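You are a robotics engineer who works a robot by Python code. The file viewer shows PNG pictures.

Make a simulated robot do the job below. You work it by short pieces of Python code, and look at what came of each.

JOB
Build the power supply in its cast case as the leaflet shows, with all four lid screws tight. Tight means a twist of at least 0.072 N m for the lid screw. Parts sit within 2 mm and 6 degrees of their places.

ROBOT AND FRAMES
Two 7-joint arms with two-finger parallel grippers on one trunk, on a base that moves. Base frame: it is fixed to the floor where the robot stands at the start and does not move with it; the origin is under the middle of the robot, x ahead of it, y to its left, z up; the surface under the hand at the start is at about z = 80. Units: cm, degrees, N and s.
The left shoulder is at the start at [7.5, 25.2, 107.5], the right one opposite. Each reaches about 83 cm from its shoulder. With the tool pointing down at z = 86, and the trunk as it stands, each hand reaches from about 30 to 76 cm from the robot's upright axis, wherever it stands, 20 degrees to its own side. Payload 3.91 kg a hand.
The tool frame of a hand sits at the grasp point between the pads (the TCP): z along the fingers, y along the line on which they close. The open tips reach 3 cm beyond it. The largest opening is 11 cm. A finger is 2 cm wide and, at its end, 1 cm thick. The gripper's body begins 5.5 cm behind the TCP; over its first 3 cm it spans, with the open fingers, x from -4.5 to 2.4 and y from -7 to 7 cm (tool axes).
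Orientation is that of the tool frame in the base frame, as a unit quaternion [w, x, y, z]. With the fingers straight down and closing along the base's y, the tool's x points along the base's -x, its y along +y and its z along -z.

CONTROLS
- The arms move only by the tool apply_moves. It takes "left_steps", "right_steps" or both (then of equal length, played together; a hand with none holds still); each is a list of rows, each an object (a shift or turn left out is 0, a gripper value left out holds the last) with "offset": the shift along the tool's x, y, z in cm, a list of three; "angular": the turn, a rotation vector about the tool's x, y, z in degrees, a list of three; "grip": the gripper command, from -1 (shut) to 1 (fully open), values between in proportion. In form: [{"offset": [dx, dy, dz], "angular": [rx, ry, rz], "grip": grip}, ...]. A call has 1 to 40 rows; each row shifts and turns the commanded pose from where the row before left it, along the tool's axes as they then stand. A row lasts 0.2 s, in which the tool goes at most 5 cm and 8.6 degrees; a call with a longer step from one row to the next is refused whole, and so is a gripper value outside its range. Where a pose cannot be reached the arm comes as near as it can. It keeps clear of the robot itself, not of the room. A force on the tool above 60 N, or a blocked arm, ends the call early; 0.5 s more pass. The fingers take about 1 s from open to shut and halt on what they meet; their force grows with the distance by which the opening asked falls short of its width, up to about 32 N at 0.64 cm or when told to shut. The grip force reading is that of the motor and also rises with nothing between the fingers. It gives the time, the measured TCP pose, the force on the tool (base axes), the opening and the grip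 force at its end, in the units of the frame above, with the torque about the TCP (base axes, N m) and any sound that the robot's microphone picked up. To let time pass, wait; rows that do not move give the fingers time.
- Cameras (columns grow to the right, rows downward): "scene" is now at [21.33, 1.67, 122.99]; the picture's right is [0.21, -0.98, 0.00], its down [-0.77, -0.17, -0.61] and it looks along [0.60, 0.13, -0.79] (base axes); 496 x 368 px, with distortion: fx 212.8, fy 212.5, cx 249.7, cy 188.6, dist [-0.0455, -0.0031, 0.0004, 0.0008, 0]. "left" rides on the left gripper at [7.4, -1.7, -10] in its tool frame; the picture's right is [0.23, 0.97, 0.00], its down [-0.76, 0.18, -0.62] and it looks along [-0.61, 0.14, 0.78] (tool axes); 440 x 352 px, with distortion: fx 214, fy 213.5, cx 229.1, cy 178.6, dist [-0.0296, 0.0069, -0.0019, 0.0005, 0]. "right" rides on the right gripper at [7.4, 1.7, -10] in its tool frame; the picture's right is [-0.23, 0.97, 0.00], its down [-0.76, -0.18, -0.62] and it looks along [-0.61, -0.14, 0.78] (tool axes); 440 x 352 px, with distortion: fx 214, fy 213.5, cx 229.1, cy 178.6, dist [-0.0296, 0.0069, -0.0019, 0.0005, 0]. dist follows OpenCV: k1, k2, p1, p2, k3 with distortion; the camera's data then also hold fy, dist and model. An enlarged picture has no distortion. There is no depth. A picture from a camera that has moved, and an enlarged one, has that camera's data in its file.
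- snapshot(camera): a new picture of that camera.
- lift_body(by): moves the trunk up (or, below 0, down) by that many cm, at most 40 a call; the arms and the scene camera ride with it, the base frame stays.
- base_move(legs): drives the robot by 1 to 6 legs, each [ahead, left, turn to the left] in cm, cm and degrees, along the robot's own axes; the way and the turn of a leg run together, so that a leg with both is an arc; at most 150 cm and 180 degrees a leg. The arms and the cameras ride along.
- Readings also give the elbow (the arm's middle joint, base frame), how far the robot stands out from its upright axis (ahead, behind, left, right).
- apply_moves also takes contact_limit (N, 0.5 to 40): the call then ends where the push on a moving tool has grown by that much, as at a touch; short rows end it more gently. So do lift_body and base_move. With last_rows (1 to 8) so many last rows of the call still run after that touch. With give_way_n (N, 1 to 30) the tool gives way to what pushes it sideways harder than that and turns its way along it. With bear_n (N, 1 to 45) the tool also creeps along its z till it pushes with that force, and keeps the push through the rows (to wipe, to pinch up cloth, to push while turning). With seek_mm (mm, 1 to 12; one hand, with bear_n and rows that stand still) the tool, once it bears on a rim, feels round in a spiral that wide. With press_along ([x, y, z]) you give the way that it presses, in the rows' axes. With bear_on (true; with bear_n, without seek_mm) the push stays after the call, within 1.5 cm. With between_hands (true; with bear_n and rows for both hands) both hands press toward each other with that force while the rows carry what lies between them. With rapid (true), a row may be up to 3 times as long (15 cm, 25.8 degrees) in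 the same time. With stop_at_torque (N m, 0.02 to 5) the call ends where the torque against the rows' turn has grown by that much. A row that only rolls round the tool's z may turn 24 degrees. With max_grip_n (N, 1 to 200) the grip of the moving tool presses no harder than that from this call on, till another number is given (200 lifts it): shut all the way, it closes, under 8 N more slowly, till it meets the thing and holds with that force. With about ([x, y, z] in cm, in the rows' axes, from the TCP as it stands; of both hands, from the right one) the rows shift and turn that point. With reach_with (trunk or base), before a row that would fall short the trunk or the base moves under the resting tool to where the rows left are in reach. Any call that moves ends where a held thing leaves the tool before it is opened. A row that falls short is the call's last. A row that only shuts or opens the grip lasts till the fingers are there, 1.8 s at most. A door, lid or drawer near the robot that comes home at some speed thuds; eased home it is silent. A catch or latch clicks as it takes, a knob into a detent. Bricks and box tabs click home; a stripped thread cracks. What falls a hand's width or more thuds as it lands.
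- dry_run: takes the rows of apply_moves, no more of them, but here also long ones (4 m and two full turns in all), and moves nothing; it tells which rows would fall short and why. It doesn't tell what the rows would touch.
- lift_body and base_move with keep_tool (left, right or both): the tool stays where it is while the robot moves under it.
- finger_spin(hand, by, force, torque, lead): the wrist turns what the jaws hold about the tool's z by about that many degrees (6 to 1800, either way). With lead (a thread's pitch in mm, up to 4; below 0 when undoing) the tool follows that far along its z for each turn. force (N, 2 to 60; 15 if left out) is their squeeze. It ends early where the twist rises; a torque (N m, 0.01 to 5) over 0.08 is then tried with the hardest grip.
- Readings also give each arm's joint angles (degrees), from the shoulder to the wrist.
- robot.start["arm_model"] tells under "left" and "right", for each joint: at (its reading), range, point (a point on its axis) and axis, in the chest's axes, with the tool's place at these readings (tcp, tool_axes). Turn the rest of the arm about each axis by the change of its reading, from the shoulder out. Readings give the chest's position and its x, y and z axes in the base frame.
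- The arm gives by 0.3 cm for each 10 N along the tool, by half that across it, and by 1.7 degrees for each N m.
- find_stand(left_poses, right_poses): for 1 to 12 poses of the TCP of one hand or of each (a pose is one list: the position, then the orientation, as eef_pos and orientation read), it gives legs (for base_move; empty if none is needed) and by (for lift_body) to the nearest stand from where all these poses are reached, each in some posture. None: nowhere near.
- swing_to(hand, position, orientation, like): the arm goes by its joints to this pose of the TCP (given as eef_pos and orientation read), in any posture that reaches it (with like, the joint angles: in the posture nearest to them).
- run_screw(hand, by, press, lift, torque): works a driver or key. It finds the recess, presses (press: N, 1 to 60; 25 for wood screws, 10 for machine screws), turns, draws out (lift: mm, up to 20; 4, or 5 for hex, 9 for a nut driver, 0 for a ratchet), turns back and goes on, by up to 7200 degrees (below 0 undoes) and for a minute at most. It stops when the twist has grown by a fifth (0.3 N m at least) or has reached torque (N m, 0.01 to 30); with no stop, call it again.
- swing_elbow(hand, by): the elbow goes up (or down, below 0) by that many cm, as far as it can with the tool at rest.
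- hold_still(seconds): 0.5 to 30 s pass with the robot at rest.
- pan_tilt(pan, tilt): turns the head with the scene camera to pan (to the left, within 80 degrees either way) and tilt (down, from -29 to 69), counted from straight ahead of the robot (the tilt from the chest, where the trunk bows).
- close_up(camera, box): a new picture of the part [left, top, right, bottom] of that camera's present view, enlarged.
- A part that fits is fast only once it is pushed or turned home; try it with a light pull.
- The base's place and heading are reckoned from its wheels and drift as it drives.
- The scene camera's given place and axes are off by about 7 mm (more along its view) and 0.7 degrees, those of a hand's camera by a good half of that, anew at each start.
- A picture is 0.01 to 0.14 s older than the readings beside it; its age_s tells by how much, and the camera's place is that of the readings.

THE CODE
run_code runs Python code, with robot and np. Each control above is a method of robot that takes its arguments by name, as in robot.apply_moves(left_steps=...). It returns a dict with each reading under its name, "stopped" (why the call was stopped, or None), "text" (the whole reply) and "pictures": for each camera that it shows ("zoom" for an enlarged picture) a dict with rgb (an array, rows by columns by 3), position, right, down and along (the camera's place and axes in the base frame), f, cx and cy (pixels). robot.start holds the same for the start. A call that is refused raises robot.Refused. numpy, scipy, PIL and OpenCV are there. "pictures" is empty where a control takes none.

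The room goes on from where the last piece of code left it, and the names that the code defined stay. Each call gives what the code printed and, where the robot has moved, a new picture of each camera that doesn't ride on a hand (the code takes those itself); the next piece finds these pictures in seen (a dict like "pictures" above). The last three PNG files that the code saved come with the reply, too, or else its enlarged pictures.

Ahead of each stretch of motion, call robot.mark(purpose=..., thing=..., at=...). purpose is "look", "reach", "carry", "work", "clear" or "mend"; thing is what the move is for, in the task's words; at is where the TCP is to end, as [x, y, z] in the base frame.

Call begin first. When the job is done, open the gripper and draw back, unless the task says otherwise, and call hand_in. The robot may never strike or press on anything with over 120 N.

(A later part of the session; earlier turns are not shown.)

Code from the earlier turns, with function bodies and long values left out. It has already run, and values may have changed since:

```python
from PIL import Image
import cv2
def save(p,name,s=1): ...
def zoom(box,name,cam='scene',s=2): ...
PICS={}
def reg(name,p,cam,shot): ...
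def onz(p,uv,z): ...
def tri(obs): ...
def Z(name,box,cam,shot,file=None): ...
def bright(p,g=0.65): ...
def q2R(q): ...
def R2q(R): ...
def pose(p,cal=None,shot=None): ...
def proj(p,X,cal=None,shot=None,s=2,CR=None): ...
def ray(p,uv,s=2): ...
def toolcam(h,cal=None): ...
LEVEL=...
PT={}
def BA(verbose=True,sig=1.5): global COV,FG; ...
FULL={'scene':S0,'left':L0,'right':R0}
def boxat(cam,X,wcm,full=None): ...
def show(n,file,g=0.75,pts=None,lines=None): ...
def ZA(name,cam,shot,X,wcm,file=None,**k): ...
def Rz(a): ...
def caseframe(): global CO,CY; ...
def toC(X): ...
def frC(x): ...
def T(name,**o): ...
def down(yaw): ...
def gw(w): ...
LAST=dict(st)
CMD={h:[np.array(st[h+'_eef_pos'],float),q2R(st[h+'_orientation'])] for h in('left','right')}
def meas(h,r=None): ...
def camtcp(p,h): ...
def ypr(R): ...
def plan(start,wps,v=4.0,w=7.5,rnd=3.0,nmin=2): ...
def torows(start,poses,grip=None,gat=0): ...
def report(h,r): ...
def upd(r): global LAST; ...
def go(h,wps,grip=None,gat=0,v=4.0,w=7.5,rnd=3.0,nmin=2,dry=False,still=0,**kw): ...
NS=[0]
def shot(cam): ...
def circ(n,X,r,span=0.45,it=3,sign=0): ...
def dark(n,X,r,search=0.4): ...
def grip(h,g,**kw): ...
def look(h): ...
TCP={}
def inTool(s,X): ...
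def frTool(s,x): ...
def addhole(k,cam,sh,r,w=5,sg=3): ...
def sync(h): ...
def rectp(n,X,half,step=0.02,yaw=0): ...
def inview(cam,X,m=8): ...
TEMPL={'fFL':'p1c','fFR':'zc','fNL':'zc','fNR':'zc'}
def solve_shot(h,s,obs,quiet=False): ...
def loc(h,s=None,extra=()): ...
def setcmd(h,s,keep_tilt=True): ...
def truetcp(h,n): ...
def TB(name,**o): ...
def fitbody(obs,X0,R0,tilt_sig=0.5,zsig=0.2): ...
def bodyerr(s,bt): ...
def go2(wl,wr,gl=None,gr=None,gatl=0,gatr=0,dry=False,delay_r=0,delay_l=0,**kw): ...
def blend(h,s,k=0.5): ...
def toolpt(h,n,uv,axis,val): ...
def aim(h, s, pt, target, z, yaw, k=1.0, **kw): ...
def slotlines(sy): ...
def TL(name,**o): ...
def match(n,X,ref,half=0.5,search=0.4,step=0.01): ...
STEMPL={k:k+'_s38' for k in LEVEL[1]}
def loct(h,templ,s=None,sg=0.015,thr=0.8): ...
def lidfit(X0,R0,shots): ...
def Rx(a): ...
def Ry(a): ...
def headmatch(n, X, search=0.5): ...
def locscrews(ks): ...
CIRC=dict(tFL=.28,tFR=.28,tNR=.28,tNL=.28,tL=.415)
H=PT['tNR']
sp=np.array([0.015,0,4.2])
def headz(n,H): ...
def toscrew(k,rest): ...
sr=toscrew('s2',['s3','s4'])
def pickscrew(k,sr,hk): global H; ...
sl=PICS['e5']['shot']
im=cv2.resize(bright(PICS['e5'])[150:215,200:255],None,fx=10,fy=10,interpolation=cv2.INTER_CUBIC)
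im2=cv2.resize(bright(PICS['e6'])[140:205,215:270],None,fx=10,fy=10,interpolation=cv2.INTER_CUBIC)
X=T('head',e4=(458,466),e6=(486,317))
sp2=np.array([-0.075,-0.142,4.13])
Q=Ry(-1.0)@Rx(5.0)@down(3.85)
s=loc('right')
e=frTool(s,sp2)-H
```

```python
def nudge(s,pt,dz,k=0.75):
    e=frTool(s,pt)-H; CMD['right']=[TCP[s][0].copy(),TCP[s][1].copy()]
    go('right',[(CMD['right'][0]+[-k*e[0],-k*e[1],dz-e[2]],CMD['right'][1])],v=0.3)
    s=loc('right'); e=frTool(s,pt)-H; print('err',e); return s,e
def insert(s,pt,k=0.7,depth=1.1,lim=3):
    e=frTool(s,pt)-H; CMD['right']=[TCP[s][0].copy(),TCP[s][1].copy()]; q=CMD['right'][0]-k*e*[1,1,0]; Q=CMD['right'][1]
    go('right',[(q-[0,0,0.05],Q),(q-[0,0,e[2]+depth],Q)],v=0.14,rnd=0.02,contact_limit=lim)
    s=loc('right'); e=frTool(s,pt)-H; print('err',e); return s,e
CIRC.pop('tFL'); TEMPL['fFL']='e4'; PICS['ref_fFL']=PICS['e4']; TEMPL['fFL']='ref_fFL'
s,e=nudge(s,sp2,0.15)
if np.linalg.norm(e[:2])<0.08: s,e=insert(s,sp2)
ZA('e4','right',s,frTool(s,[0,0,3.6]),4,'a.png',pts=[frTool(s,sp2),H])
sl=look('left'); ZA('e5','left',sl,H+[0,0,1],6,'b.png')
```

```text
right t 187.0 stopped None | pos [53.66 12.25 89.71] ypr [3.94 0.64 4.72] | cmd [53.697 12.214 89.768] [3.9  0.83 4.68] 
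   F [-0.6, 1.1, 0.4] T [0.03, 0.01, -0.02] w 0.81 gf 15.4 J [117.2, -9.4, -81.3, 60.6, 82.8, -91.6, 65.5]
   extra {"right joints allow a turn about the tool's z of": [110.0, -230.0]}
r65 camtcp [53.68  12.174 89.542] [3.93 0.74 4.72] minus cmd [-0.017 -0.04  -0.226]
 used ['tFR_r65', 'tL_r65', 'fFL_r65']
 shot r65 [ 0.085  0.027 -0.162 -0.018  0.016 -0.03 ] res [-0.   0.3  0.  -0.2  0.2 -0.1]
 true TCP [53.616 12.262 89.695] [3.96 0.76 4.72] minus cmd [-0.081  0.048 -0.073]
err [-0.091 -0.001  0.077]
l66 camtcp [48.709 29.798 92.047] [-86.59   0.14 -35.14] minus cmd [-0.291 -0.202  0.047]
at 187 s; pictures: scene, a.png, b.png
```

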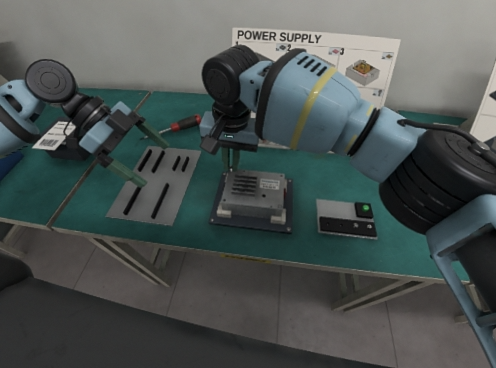

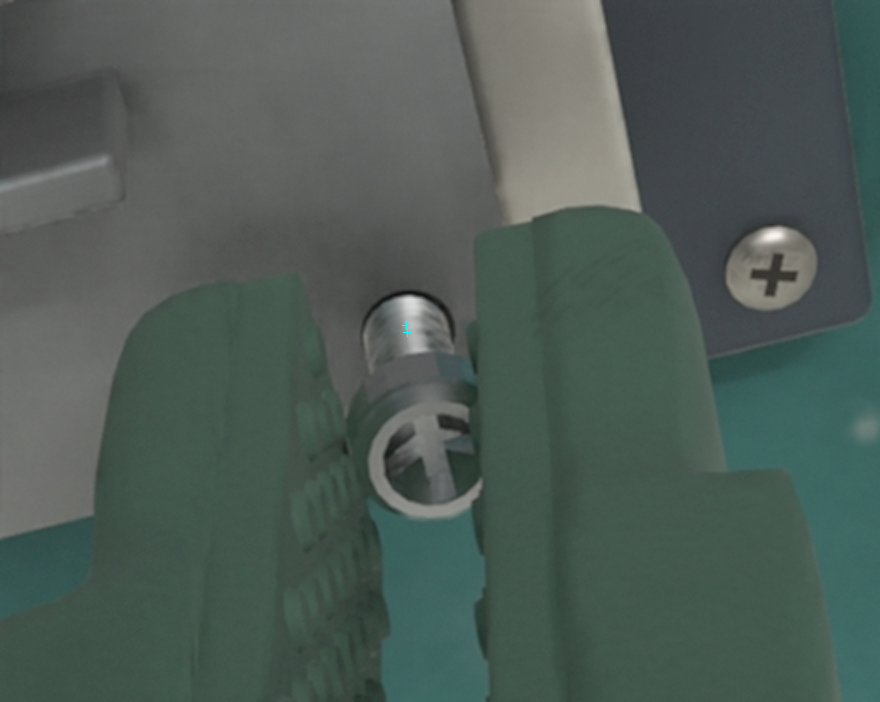

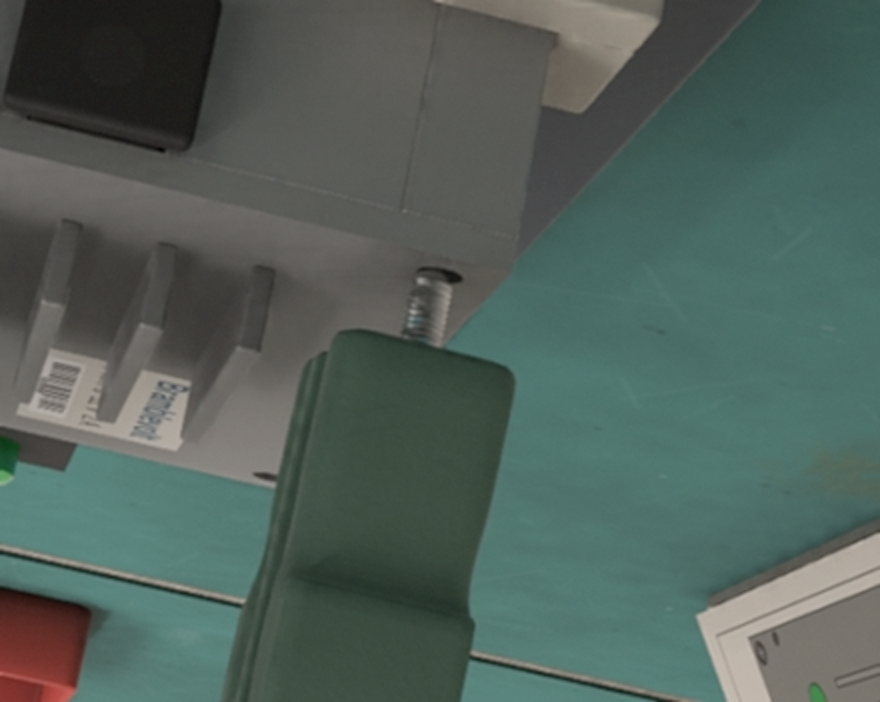

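```python
s,e=insert(s,sp2,k=0.7)
ZA('e4','right',s,frTool(s,[0,0,3.6]),4,'a.png',pts=[frTool(s,[-0.114,0.02,2.61]),H])
sl=look('left'); ZA('e5','left',sl,H+[0,0,1],6,'b.png')
```

```text
right t 189.2 stopped stopped in row 9 (right hand): the force on the tool changed by as much as was asked; the commanded pose now lies on the row's line, as far along as the tool got | pos [53.51 12.25 88.94] ypr [3.82 0.65 4.49] | cmd [53.68  12.263 88.518] [3.96 0.76 4.72] 
   F [-0.3, -2.3, -1.1] T [-0.06, -0.02, 0.02] w 0.82 gf 15.9 J [116.4, -9.5, -81.7, 60.3, 82.1, -91.1, 65.3]
   extra {"right joints allow a turn about the tool's z of": [110.0, -230.0], 'stopped in row 9 (right hand)': "the force on the tool changed by as much as was asked; the commanded pose now lies on the row's line, as far along as the tool got"}
r67 camtcp [53.69  12.287 88.867] [3.85 0.7  4.39] minus cmd [ 0.18   0.037 -0.073]
 used ['tFR_r67', 'tL_r67', 'fFL_r67']
 shot r67 [-0.032 -0.012  0.006  0.042  0.003  0.015] res [-0.3 -0.3  0.1  0.5  0.7 -0.5]
 true TCP [53.673 12.26  88.848] [3.84 0.66 4.41] minus cmd [ 0.163  0.01  -0.092]
err [-0.042 -0.026 -0.771]
l68 camtcp [48.718 29.779 92.054] [-86.59   0.13 -35.13] minus cmd [-0.282 -0.221  0.054]
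at 189 s; pictures: scene, a.png, b.png
```

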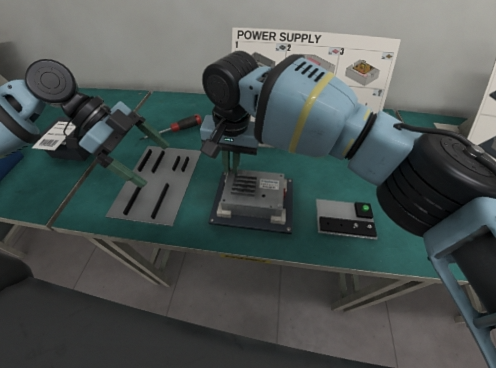

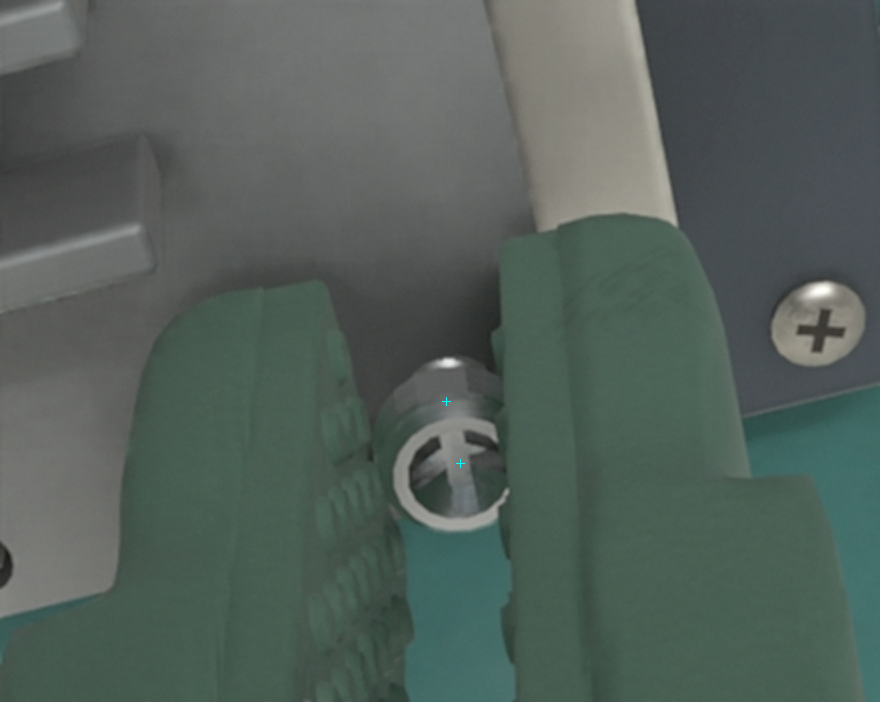

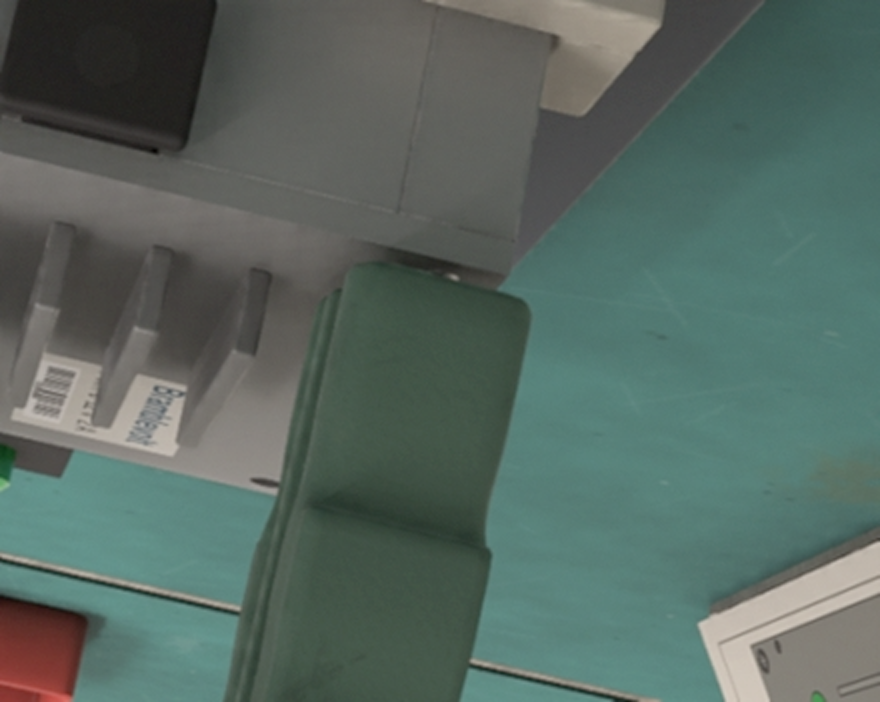

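```python
CMD['right']=[TCP[s][0].copy(),TCP[s][1].copy()]
robot.mark(purpose='work',thing='lid screw',at=[H[0],H[1],88.62])
grip('right',gw(1.45))
s=loc('right'); CMD['right']=[TCP[s][0].copy(),TCP[s][1].copy()]
go('right',[([H[0]-0.02,H[1]-0.04,88.96],down(3.85))],v=0.3,w=2,still=1)
s=loc('right'); print(inTool(s,H))
ZA('e4','right',s,H+[0,0,.4],4,'a.png',pts=[H+[0,0,z] for z in (0.4,0.8)]); headz('e4',H)
```

```text
right t 190.0 stopped None | pos [53.71 12.28 89.11] ypr [3.82 0.53 4.83] | cmd [53.673 12.26  88.848] [3.84 0.66 4.41] 
   F [0.2, 0.0, -0.1] T [0.01, -0.03, -0.01] w 1.45 gf 0.0 J [116.3, -9.4, -81.4, 60.5, 82.3, -90.9, 65.4]
   extra {'left_mean force': [0.28, 0.23, 0.57], 'right_mean force': [0.12, -0.72, -0.53], "right joints allow a turn about the tool's z of": [110.0, -230.0]}
r69 camtcp [53.609 12.309 88.919] [3.74 0.59 4.93] minus cmd [-0.063  0.049  0.071]
 used ['tFR_r69', 'tL_r69', 'fFL_r69']
 shot r69 [ 0.035  0.054 -0.001  0.024  0.044 -0.056] res [-0.2 -0.1  0.1  0.4  0.6 -0.7]
 true TCP [53.653 12.343 88.953] [3.81 0.57 4.94] minus cmd [-0.019  0.083  0.106]
right t 191.3 stopped None | pos [53.73 12.27 89.01] ypr [3.78 0.23 0.01] | cmd [53.826 12.427 88.96 ] [ 3.85  0.   -0.  ] 
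   F [0.3, 0.2, -0.6] T [-0.01, 0.0, -0.01] w 1.45 gf 0.1 J [117.5, -12.8, -82.8, 55.2, 82.1, -94.2, 63.7]
   extra {"right joints allow a turn about the tool's z of": [110.0, -230.0]}
r70 camtcp [53.884 12.439 88.935] [3.79 0.44 0.11] minus cmd [ 0.057  0.012 -0.025]
 used ['tFR_r70', 'tL_r70', 'fFL_r70']
 shot r70 [-0.1   -0.05  -0.012  0.074 -0.018 -0.026] res [-0.2 -0.3 -0.   0.4  0.4 -0.6]
 true TCP [53.808 12.345 88.903] [3.8  0.36 0.09] minus cmd [-0.018 -0.081 -0.057]
[-0.025  0.115  3.411]
 head top over lid [-0.    -0.     0.817] 121 12.4
at 191 s; pictures: scene, a.png
```

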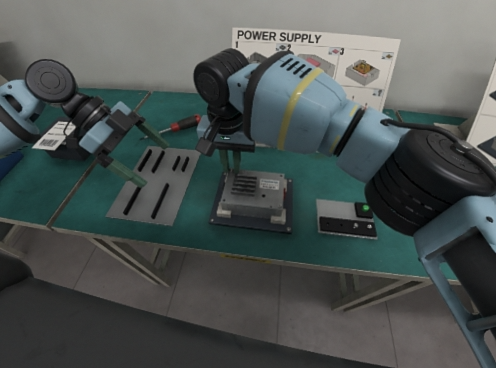

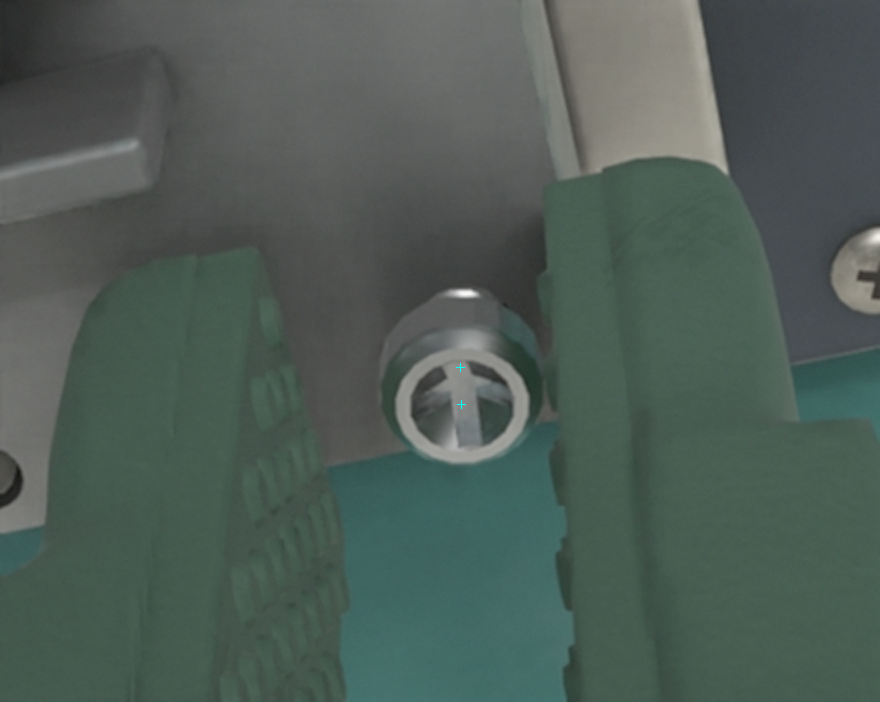

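```python
CMD['right']=[TCP[s][0].copy(),TCP[s][1].copy()]
go('right',[(CMD['right'][0]+[0.02,0.095,0.08],Ry(0.25)@CMD['right'][1])],v=0.3,grip=-1,max_grip_n=15,still=2)
s=loc('right'); print(inTool(s,H))
def spin(by=1700):
    r=upd(robot.finger_spin(hand='right',by=by,force=15,lead=0.8)); report('right',r)
    s=loc('right'); print(inTool(s,H))
    ZA('e4','right',s,H+[0,0,.4],4,'a.png',pts=[H+[0,0,z] for z in (0.4,0.8)]); headz('e4',H)
    sl=look('left'); ZA('e5','left',sl,H+[0,0,1],6,'b.png'); return s
if np.linalg.norm(inTool(s,H)[:2])<0.1: s=spin()
```

```text
right t 192.9 stopped None | pos [53.89 12.35 89.25] ypr [ 3.9  -0.11 -0.  ] | cmd [53.828 12.44  88.983] [3.8  0.11 0.09] 
   F [0.1, -0.6, -0.9] T [-0.01, 0.01, -0.01] w 0.82 gf 23.5 J [117.7, -13.3, -82.5, 54.1, 82.4, -94.7, 63.2]
   extra {'left_mean force': [0.08, -0.05, -0.01], 'right_mean force': [0.07, -0.63, -0.09], "right joints allow a turn about the tool's z of": [110.0, -230.0]}
r71 camtcp [53.667 12.515 89.005] [ 3.76 -0.05 -0.06] minus cmd [-0.161  0.074  0.022]
 used ['tFR_r71', 'tL_r71', 'fFL_r71']
 shot r71 [-0.026  0.192  0.018 -0.01   0.054 -0.114] res [ 0.2 -0.1 -0.2  0.3  0.2 -0.3]
 true TCP [53.825 12.473 89.111] [ 3.88 -0.05 -0.09] minus cmd [-0.003  0.033  0.129]
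[-0.024 -0.003  3.619]
right t 222.6 stopped the arm was blocked (upper arm on the robot's body); the commanded pose is now the measured one | pos [53.91 12.38 88.99] ypr [46.52  0.08 -0.47] | cmd [53.828 12.44  88.983] [3.8  0.11 0.09] 
   F [-0.4, 1.6, 0.4] T [0.06, 0.03, 0.0] w 0.78 gf 20.8 J [101.8, -20.0, -52.4, 53.6, 46.0, -110.8, 12.3]
   extra {'the right upper arm leant on something, up to 58 N': '', 'hardest press of base, trunk or arm so far': '58 N', 'stops so far': 1, 'fingers rolled': 582.0, 'strokes': 7}
r72 camtcp [53.904 12.491 88.877] [46.48  0.02 -0.35] minus cmd [ 0.076  0.051 -0.105]
 used ['tFR_r72', 'tNL_r72']
 shot r72 [-0.027 -0.006 -0.079  0.015  0.125 -0.248] res [-0.   0.4 -0.  -0.4]
 true TCP [53.858 12.459 88.933] [46.75  0.04 -0.4 ] minus cmd [ 0.03   0.019 -0.049]
[-0.013  0.032  3.441]
 head top over lid [-0.82   0.878  0.377] 51 1.0
l73 camtcp [48.704 29.807 92.055] [-86.57   0.15 -35.17] minus cmd [-0.296 -0.193  0.055]
at 223 s; hardest press of base, trunk or arm so far: 58 N; pictures: scene, a.png, b.png
```

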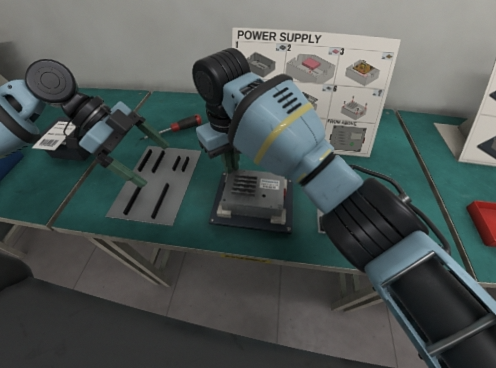

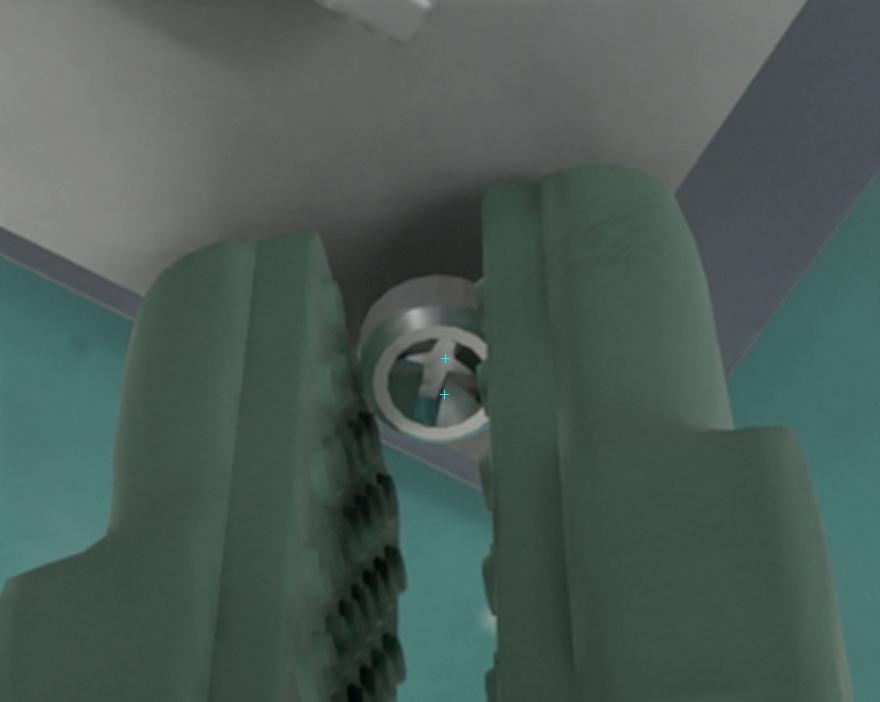

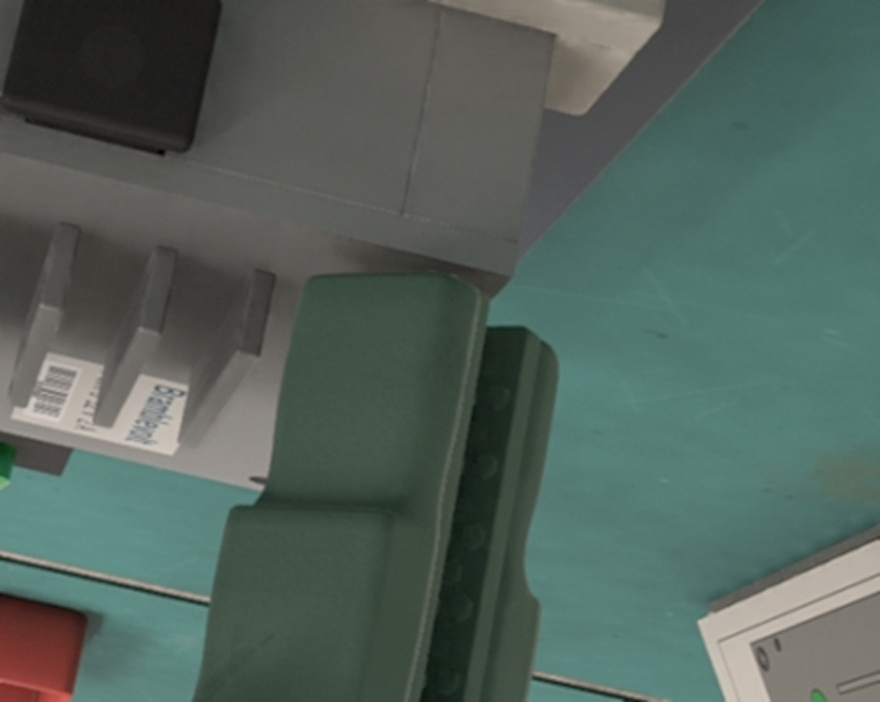

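```python
print(LAST['text'])
ss=shot('scene'); Z('fl1',[0,190,240,368],'scene',ss); show('fl1','a.png',g=0.6)
Z('fl2',[256,190,496,368],'scene',ss); show('fl2','b.png',g=0.6)
save(FULL['left'],'c.png',2)
```

```text
t: 222.6
left_eef_pos: [48.68, 29.8, 92.0]
left_orientation: [0.22, 0.644, 0.693, -0.237]
left_ft_force: [0.0, 0.0, 0.2]
left_torque: [0.0, -0.02, 0.0]
left_width: 11.0
left_finger_force: 0.0
left_joint angles: [100.5, 69.1, -65.0, 103.4, 116.2, -76.6, -55.3]
left_elbow: [21.38, 55.46, 103.69]
right_eef_pos: [53.91, 12.38, 88.99]
right_orientation: [-0.001, -0.395, 0.919, -0.004]
right_ft_force: [-0.4, 1.6, 0.4]
right_torque: [0.06, 0.03, 0.0]
right_width: 0.78
right_finger_force: 20.8
right_joint angles: [101.8, -20.0, -52.4, 53.6, 46.0, -110.8, 12.3]
right_elbow: [36.57, -11.68, 99.09]
the right upper arm leant on something, up to 58 N
trunk travel left (down, up): [-34.1, 17.4]
robot x, y, heading: [-0.15, -0.18, 0.3]
stands out: [59.6, 30.8, 62.6, 32.2]
chest position: [5.78, 0.1, 108.53]
chest axes: [[0.8541, -0.0001, -0.5201], [0.0, 1.0, -0.0002], [0.5201, 0.0002, 0.8541]]
head pan, tilt: [12.1, 52.2]
hardest press of base, trunk or arm so far: 58 N
stops so far: 1
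stopped: the arm was blocked (upper arm on the robot's body); the commanded pose is now the measured one
fingers rolled: 582.0
strokes: 7
at 223 s; hardest press of base, trunk or arm so far: 58 N; pictures: a.png, b.png, c.png
```

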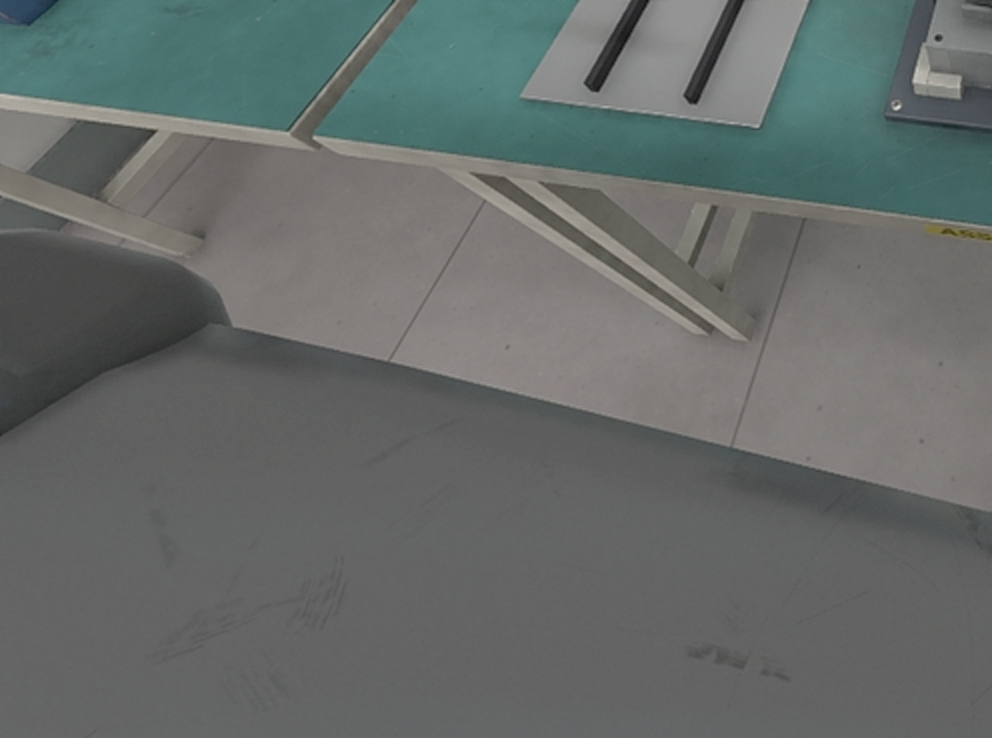

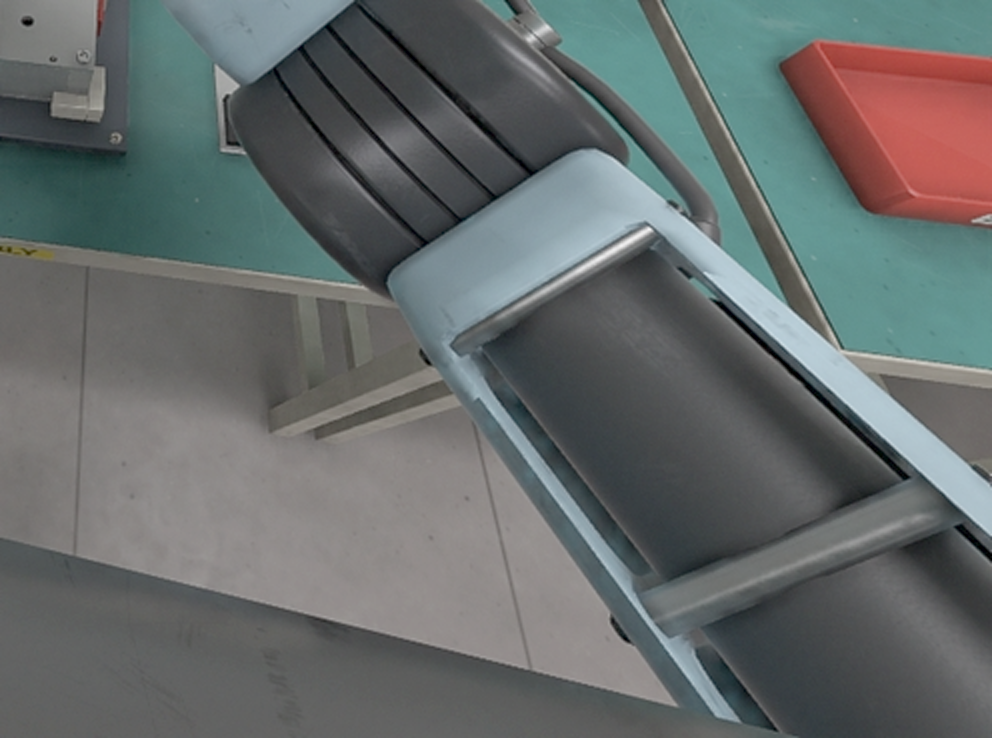

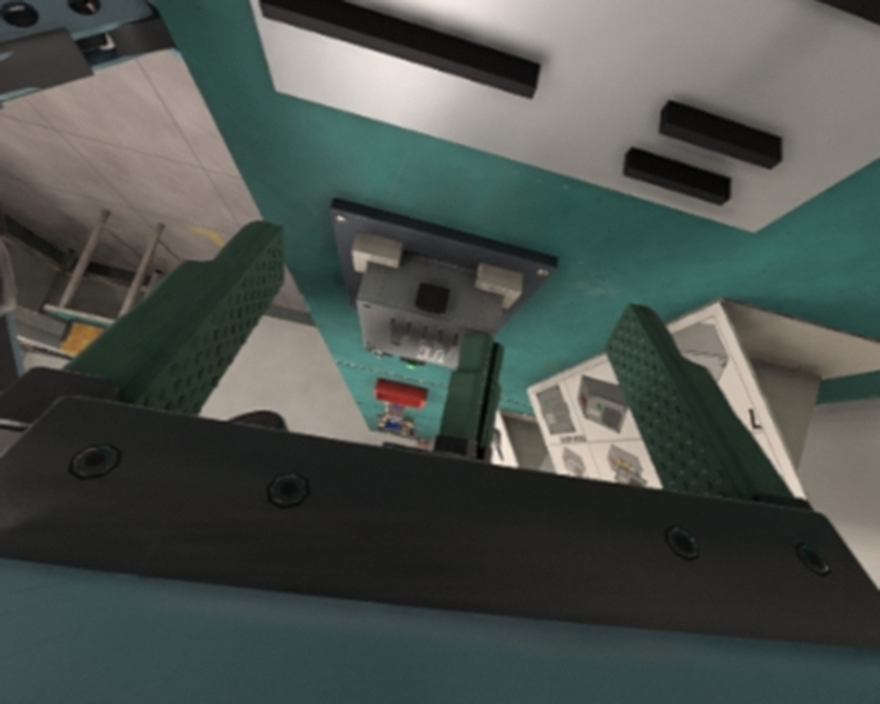

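```python
print('leg',onz('fl1',(746,340),0),onz('fl1',(700,333),0),'edge',onz('fl1',(315,136),80),onz('fl1',(980,224),80))
reg('leaf',robot.close_up(camera='scene',box=[220,20,410,165])['pictures']['zoom'],'scene',ss)
print('leaflet bottom',onz('leaf',(66,635),80.2),onz('leaf',(740,695),80.2))
Z('lleaf',[250,130,440,282],'left',sl); show('lleaf','a.png')
bl=onz('leaf',(66,635),80.2)
for z in (95,98,100,102,104): print(z,toC(onz('leaf',(83,65),z)),toC(onz('leaf',(914,104),z)))
print(toC(bl),toC(onz('leaf',(740,695),80.2)))
# screwdriver
dt=T('tip',zd=(111,507),ld=(797,196)); ds=T('shank end',zd=(176,488),ld=(737,217)); 
print('neck',onz('ld',(424,334),81.05),onz('zd',(515,373),81.05))
for z in (81.4,81.7): print('butt',onz('ld',(84,460),z),onz('zd',(897,250),z))
for uv in [(200,350),(232,466),(385,292),(420,386),(112,380),(152,493),(322,318),(356,406)]: print(uv,onz('ld',uv,81.5))
```

```text
leg [37.84  49.428  0.   ] [37.346 56.997  0.   ] edge [32.974 51.652 80.   ] [36.014  7.197 80.   ]
leaflet bottom [69.244 17.808 80.2  ] [ 72.322 -24.75   80.2  ]
95 [78.06 19.01 95.  ] [ 78.163 -51.526  95.   ]
98 [66.959 16.755 98.   ] [ 67.051 -46.48   98.   ]
100 [ 59.558  15.251 100.   ] [ 59.644 -43.116 100.   ]
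102 [ 52.158  13.747 102.   ] [ 52.236 -39.752 102.   ]
104 [ 44.757  12.244 104.   ] [ 44.828 -36.388 104.   ]
[20.015 10.332 80.2  ] [ 20.238 -32.336  80.2  ]
tip [65.106 45.571 80.457] case [17.746 38.31  80.457] [0.007, 0.007]
shank end [66.142 44.388 80.419] case [18.7   37.061 80.419] [0.013, 0.013]
neck [71.514 37.521 81.05 ] [71.394 37.5   81.05 ]
butt [78.214 29.479 81.4  ] [77.941 29.44  81.4  ]
butt [77.892 29.435 81.7  ] [77.538 29.241 81.7  ]
(200, 350) [73.122 31.677 81.5  ]
(232, 466) [77.339 33.618 81.5  ]
(385, 292) [69.932 35.898 81.5  ]
(420, 386) [73.005 37.844 81.5  ]
(112, 380) [74.796 29.599 81.5  ]
(152, 493) [79.001 31.644 81.5  ]
(322, 318) [71.214 34.549 81.5  ]
(356, 406) [74.167 36.363 81.5  ]
at 223 s; hardest press of base, trunk or arm so far: 58 N; pictures: a.png
```

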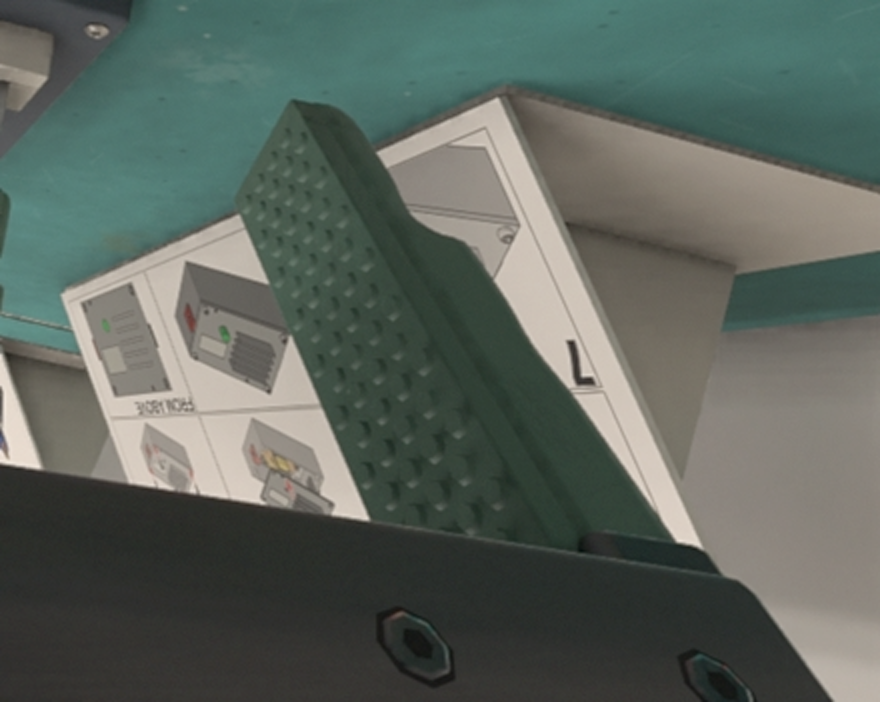

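```python
robot.mark(purpose='mend',thing='lid screw',at=[H[0],H[1],90.4])
grip('right',gw(1.5))
r=upd(robot.swing_elbow(hand='right',by=8)); report('right',r); print(r['right_elbow'])
CMD['right']=list(meas('right'))
go('right',[(CMD['right'][0]+[0,0,1.5],CMD['right'][1])],v=1)
if not LAST['stopped']:
    r=upd(robot.base_move(legs=[[0,20,0]],keep_tool='both')); print(r['text'])
```

```text
right t 223.2 stopped None | pos [53.89 12.38 88.93] ypr [46.52  0.08 -0.47] | cmd [53.828 12.44  88.983] [3.8  0.11 0.09] 
   F [1.9, -1.0, -0.4] T [0.01, 0.01, 0.01] w 1.48 gf 0.0 J [101.7, -19.8, -52.4, 53.9, 46.0, -110.9, 12.3]
   extra {'left_mean force': [-0.22, -0.39, -0.03], 'right_mean force': [-0.53, 0.91, 0.23], "right joints allow a turn about the tool's z of": [0.0, -190.0], 'the right upper arm leant on something, up to 39 N': '', 'hardest press of base, trunk or arm so far': '58 N', 'stops so far': 1}
right t 224.6 stopped None | pos [53.85 12.35 88.9 ] ypr [46.52  0.12 -0.57] | cmd [53.828 12.44  88.983] [3.8  0.11 0.09] 
   F [-0.6, 0.4, -0.7] T [0.01, 0.01, -0.01] w 1.48 gf 0.2 J [120.2, -13.4, -87.2, 53.8, 87.0, -92.3, 20.6]
   extra {'hardest press of base, trunk or arm so far': '58 N', 'stops so far': 1}
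[38.89, -14.79, 107.11]
right t 225.7 stopped None | pos [53.77 12.49 90.39] ypr [46.52  0.08 -0.47] | cmd [53.85 12.35 90.4 ] [46.52  0.12 -0.57] 
   F [-0.4, 0.1, -0.2] T [0.0, 0.02, 0.02] w 1.48 gf 0.0 J [121.3, -13.6, -85.9, 53.6, 87.3, -93.7, 20.6]
   extra {"right joints allow a turn about the tool's z of": [150.0, -190.0], 'hardest press of base, trunk or arm so far': '58 N', 'stops so far': 1}
t: 230.4
left_eef_pos: [48.7, 29.81, 91.99]
left_orientation: [0.22, 0.645, 0.693, -0.237]
left_ft_force: [-0.3, 0.7, 0.6]
left_torque: [0.01, 0.01, 0.03]
left_width: 11.0
left_finger_force: 0.0
left_joint angles: [105.4, 45.5, -70.8, 110.5, 100.0, -67.5, -25.3]
left_elbow: [32.07, 67.03, 101.9]
right_eef_pos: [53.76, 12.38, 90.39]
right_orientation: [-0.001, -0.393, 0.919, -0.003]
right_ft_force: [0.2, -0.6, 0.9]
right_torque: [0.0, 0.0, 0.0]
right_width: 1.48
right_finger_force: 0.1
right_joint angles: [120.1, 21.6, -85.3, 89.5, 88.6, -94.6, 21.3]
right_elbow: [39.59, -14.72, 107.41]
trunk travel left (down, up): [-34.0, 17.4]
robot x, y, heading: [0.06, 20.42, 0.1]
stands out: [59.6, 30.8, 54.2, 41.3]
chest position: [5.66, 20.11, 108.66]
chest axes: [[0.8541, -0.0019, -0.5202], [0.0025, 1.0, 0.0004], [0.5202, -0.0016, 0.8541]]
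head pan, tilt: [12.1, 52.2]
hardest press of base, trunk or arm so far: 58 N
stops so far: 1
at 230 s; hardest press of base, trunk or arm so far: 58 N; pictures: scene
```

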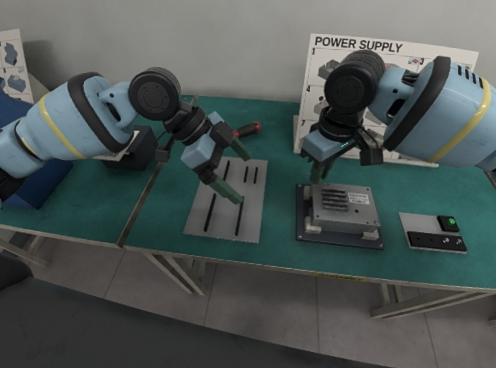

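```python
ODO=[np.zeros(3),0.0]   # world = Rz(a)@(odo-CO)+CO+t
def o2w(P): return Rz(ODO[1])@(np.array(P,float)-CO)+CO+ODO[0]
def w2o(P): return Rz(-ODO[1])@(np.array(P,float)-CO-ODO[0])+CO
def fixp(p):
    p['position']=o2w(p['position'])
    for k in ('right','down','along'): p[k]=Rz(ODO[1])@np.array(p[k])
    return p
def Z(name,box,cam,shot,file=None):
    r=robot.close_up(camera=cam,box=[int(round(b)) for b in box]); p=fixp(r['pictures']['zoom']); reg(name,p,cam,shot)
    if file: save(p,file,2)
    return p
def shot(cam):
    r=robot.snapshot(camera=cam); FULL[cam]=fixp(r['pictures'][cam]); NS[0]+=1; return cam[0]+str(NS[0])
def meas(h,r=None):
    r=r or LAST; return o2w(r[h+'_eef_pos']),Rz(ODO[1])@q2R(r[h+'_orientation'])
ss=shot('scene'); sr=look('right'); sl=look('left')
for cam,s_ in (('scene',ss),('right',sr),('left',sl)):
    for k,r_ in CIRC.items():
        if inview(cam,PT[k]):
            n=k+'_'+s_; ZA(n,cam,s_,PT[k],5); uv,X,rr,e=circ(n,dark(n,PT[k],r_,1.0),r_,sign=1); print(n,(X-PT[k])[:2],rr,e)
ZA('o1','scene',ss,frC([0,0,84]),22,'a.png',pts=[PT[k] for k in LEVEL[1]+['tFR','tNL','tL']])
ZA('o2','scene',ss,[49,-16,81],14,'b.png',pts=[PT[k] for k in ['s3','s4','led','tr1','tr2','tr3']])
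ZA('o3','scene',ss,[71,37,81],22,'c.png',pts=[PT[k] for k in ['tip','dhole','trL1']])
```

```text
r76 camtcp [53.855 12.398 90.361] [46.39  0.15 -0.36] minus cmd [ 0.005  0.048 -0.039]
l77 camtcp [48.878 29.906 92.031] [-86.9   -0.14 -35.14] minus cmd [-0.122 -0.094  0.031]
tFR_s75 [-0.053  0.056] 0.277 0.0004
tNL_s75 [-0.027  0.053] 0.28 0.0002
tL_s75 [-0.051  0.056] 0.419 0.0007
tFR_r76 [0.009 0.   ] 0.283 0.0003
tNL_r76 [0.022 0.042] 0.284 0.0001
tFR_l77 [-0.126 -0.716] 0.31 0.0469
tNL_l77 [-0.034 -0.236] 0.277 0.0033
tL_l77 [-0.033 -0.369] 0.41 0.0101
at 230 s; hardest press of base, trunk or arm so far: 58 N; pictures: a.png, b.png, c.png
```

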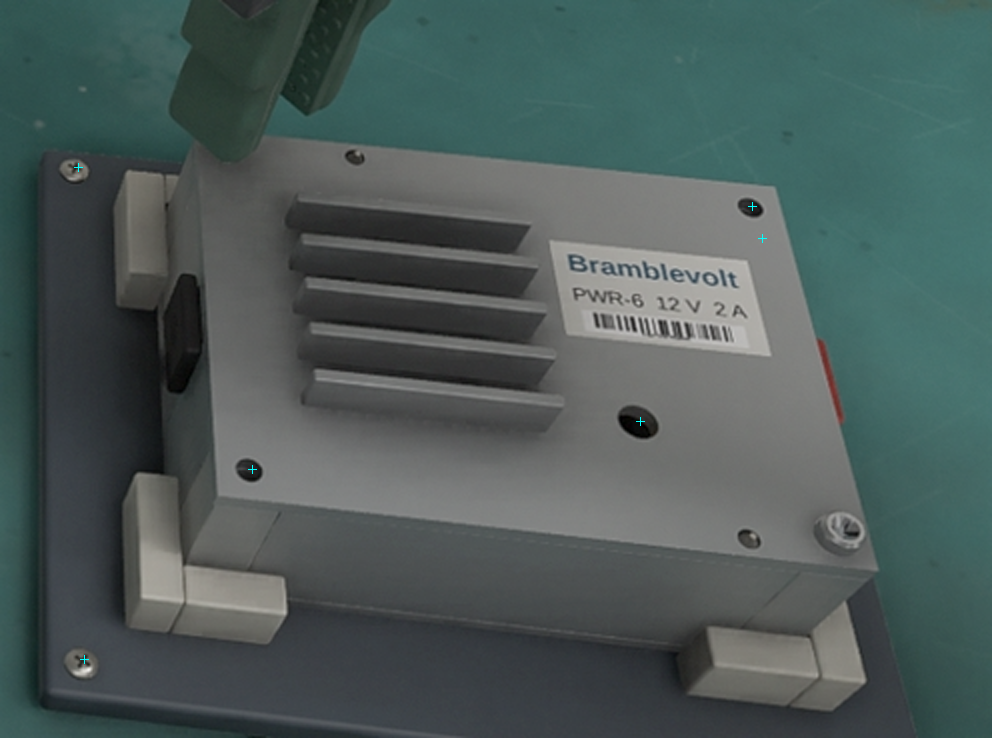

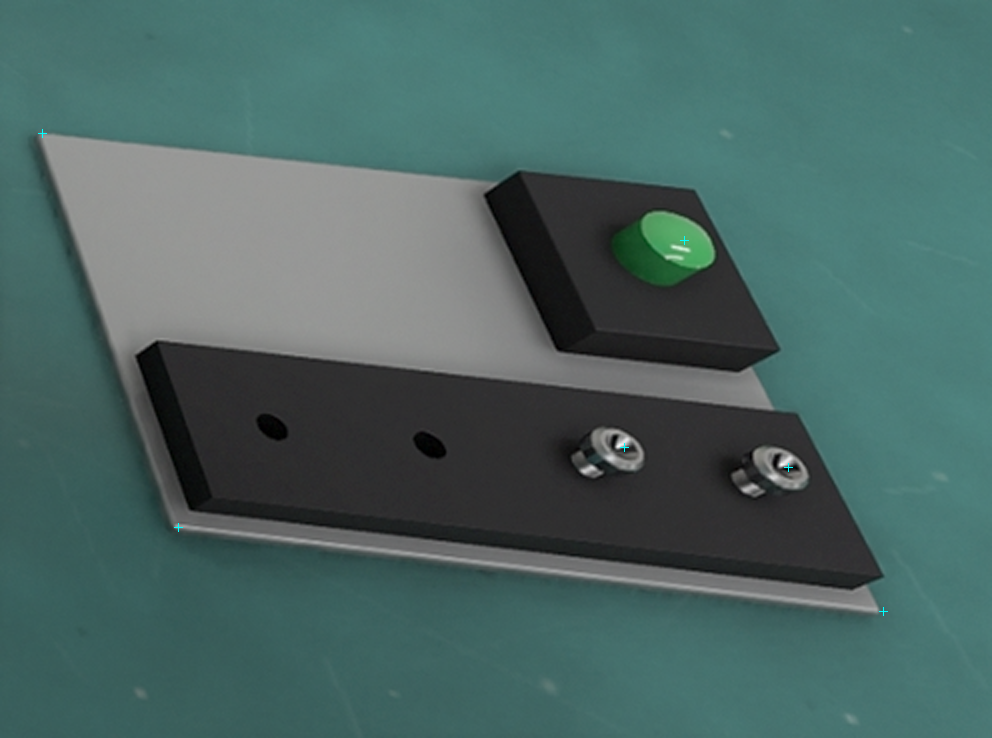

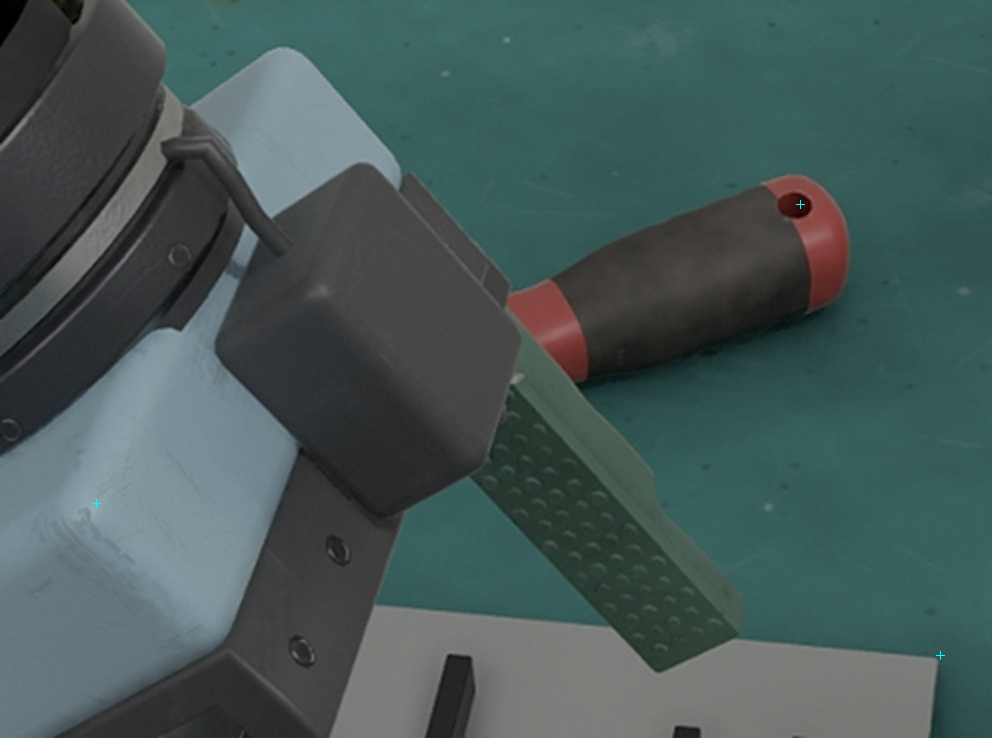

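```python
ODO[0]=np.array([0.02,-0.03,0])
s=loc('right')
for rows in ([{'angular':[0,0,-24]}]*7+[{'angular':[0,0,24],'offset':[0,0,0.005]}]*13,):
    try: print(robot.dry_run(right_steps=rows)['text'])
    except Exception as ex: print(ex)
print(inTool(s,H))
```

```text
r78 camtcp [53.875 12.368 90.361] [46.39  0.15 -0.36] minus cmd [ 0.025  0.018 -0.039]
 used ['tFR_r78', 'tNL_r78']
 shot r78 [ 0.019 -0.034 -0.     0.01   0.087 -0.096] res [ 0.   0.2 -0.  -0.2]
 true TCP [53.83  12.383 90.338] [46.52  0.14 -0.36] minus cmd [-0.02   0.033 -0.062]
every row is in reach
[-0.086  0.075  4.846]
at 230 s; hardest press of base, trunk or arm so far: 58 N; pictures: scene, 670_zoom.png, 671_zoom.png, 672_zoom.png
```

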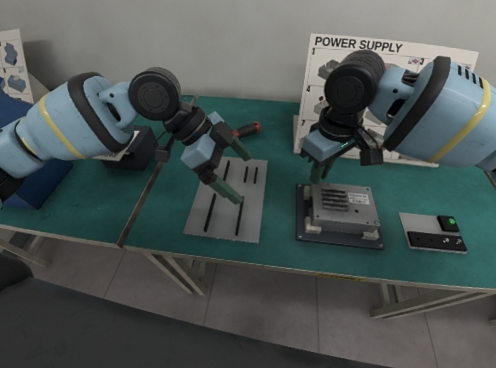

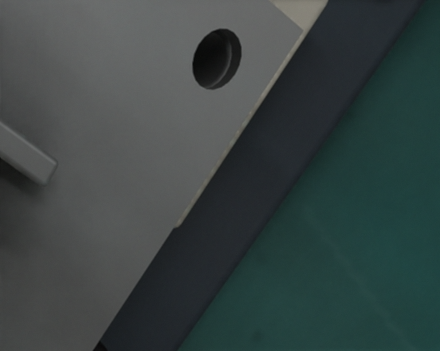

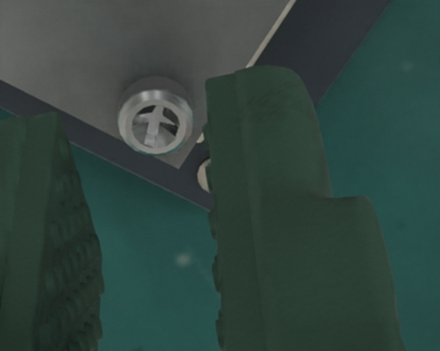

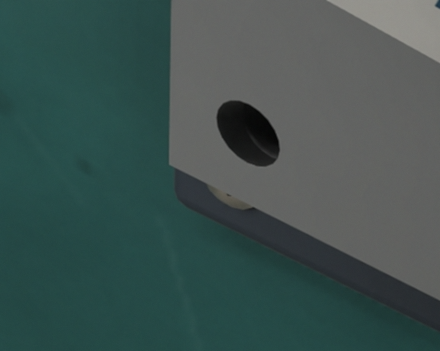

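```python
robot.mark(purpose='work',thing='lid screw',at=[H[0],H[1],88.62])
CMD['right']=[TCP[s][0].copy(),TCP[s][1].copy()]
go('right',[([H[0],H[1]-0.02,88.85],down(46.5))],v=0.7)
def brief(r,tag=''):
    P,R=meas('right',r); print(tag,'t',r['t'],r['stopped'],(P-H).round(2),ypr(R).round(1),'F',r['right_ft_force'],'Tz',r['right_torque'][2],'w',r['right_width'],'J',r['right_joint angles'],'elbow',r['right_elbow'],r.get("right joints allow a turn about the tool's z of"))
def roll(deg,dz=0.0,pre=None,post=None,**kw):
    n=int(np.ceil(abs(deg)/23.9+1)); k=np.ones(n); k[0]=k[-1]=0.5; k/=k.sum()
    rows=[{'angular':[0,0,float(deg*a)],'offset':[0,0,float(dz*a)]} for a in k]
    if pre is not None: rows=[{'grip':pre}]+rows
    r=upd(robot.apply_moves(right_steps=rows,**kw))
    CMD['right']=[CMD['right'][0]+CMD['right'][1][:,2]*dz,CMD['right'][1]@Rz(deg)]
    brief(r,'roll %d'%deg)
    if r['stopped']: CMD['right']=list(meas('right'))
    return r
s=loc('right'); print(inTool(s,H))
ZA('e4','right',s,H+[0,0,.4],4); headz('e4',H)
if np.linalg.norm(inTool(s,H)[:2])<0.15:
    r=roll(130,130/360*0.08,pre=-1,max_grip_n=18)
    if not r['stopped']: r=roll(-300,pre=gw(1.45))
    s=loc('right'); print(inTool(s,H))
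    ZA('e4','right',s,H+[0,0,.4],4,'a.png',pts=[H+[0,0,z] for z in (0.4,0.8)]); headz('e4',H)
```

```text
right t 231.7 stopped None | pos [53.72 12.64 88.83] ypr [46.41 -0.21 -0.09] | cmd [53.846 12.447 88.85 ] [46.5 -0.  -0. ] 
   F [-0.4, 0.2, -0.2] T [-0.04, 0.02, 0.01] w 1.48 gf 0.1 J [118.5, 21.6, -85.8, 89.6, 87.4, -93.2, 21.2]
   extra {"right joints allow a turn about the tool's z of": [150.0, -190.0], 'hardest press of base, trunk or arm so far': '58 N', 'stops so far': 1}
r79 camtcp [53.743 12.599 88.823] [46.42 -0.13 -0.03] minus cmd [-0.103  0.152 -0.027]
 used ['tFR_r79', 'tNL_r79']
 shot r79 [-0.075 -0.003  0.074 -0.014  0.053 -0.116] res [ 0.1  0.2 -0.1 -0.2]
 true TCP [53.816 12.571 88.766] [46.54 -0.1  -0.05] minus cmd [-0.03   0.124 -0.084]
[ 0.049 -0.096  3.274]
 head top over lid [ 0.017 -0.027  0.657] 108 12.2
roll 130 t 234.8 None [-0.07 -0.08  3.35] [-83.8  -0.3  -0.2] F [0.6, 0.5, -1.0] Tz -0.01 w 0.78 J [116.4, 21.5, -83.0, 89.4, 85.6, -95.4, 150.9] elbow [39.23, -14.69, 105.34] [20.0, -320.0]
roll -300 t 239.3 None [-0.15 -0.05  3.44] [-143.5    0.1   -0.2] F [-0.2, 0.5, 0.5] Tz -0.01 w 1.5 J [119.6, 21.7, -87.4, 89.7, 88.2, -92.1, -148.8] elbow [39.09, -14.6, 106.94] [320.0, -20.0]
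r80 camtcp [53.877 12.547 88.922] [-143.54    0.03   -0.29] minus cmd [0.031 0.1   0.101]
 used ['tFR_r80']
 shot r80 [ 0.004 -0.06  -0.     0.028  0.002 -0.018] res [ 0. -0.]
 true TCP [53.926 12.563 88.881] [-143.53    0.05   -0.27] minus cmd [0.08  0.117 0.06 ]
[-0.114  0.016  3.39 ]
 head top over lid [-0.01   0.022  0.579] 215 15.4
at 239 s; hardest press of base, trunk or arm so far: 58 N; pictures: scene, a.png
```

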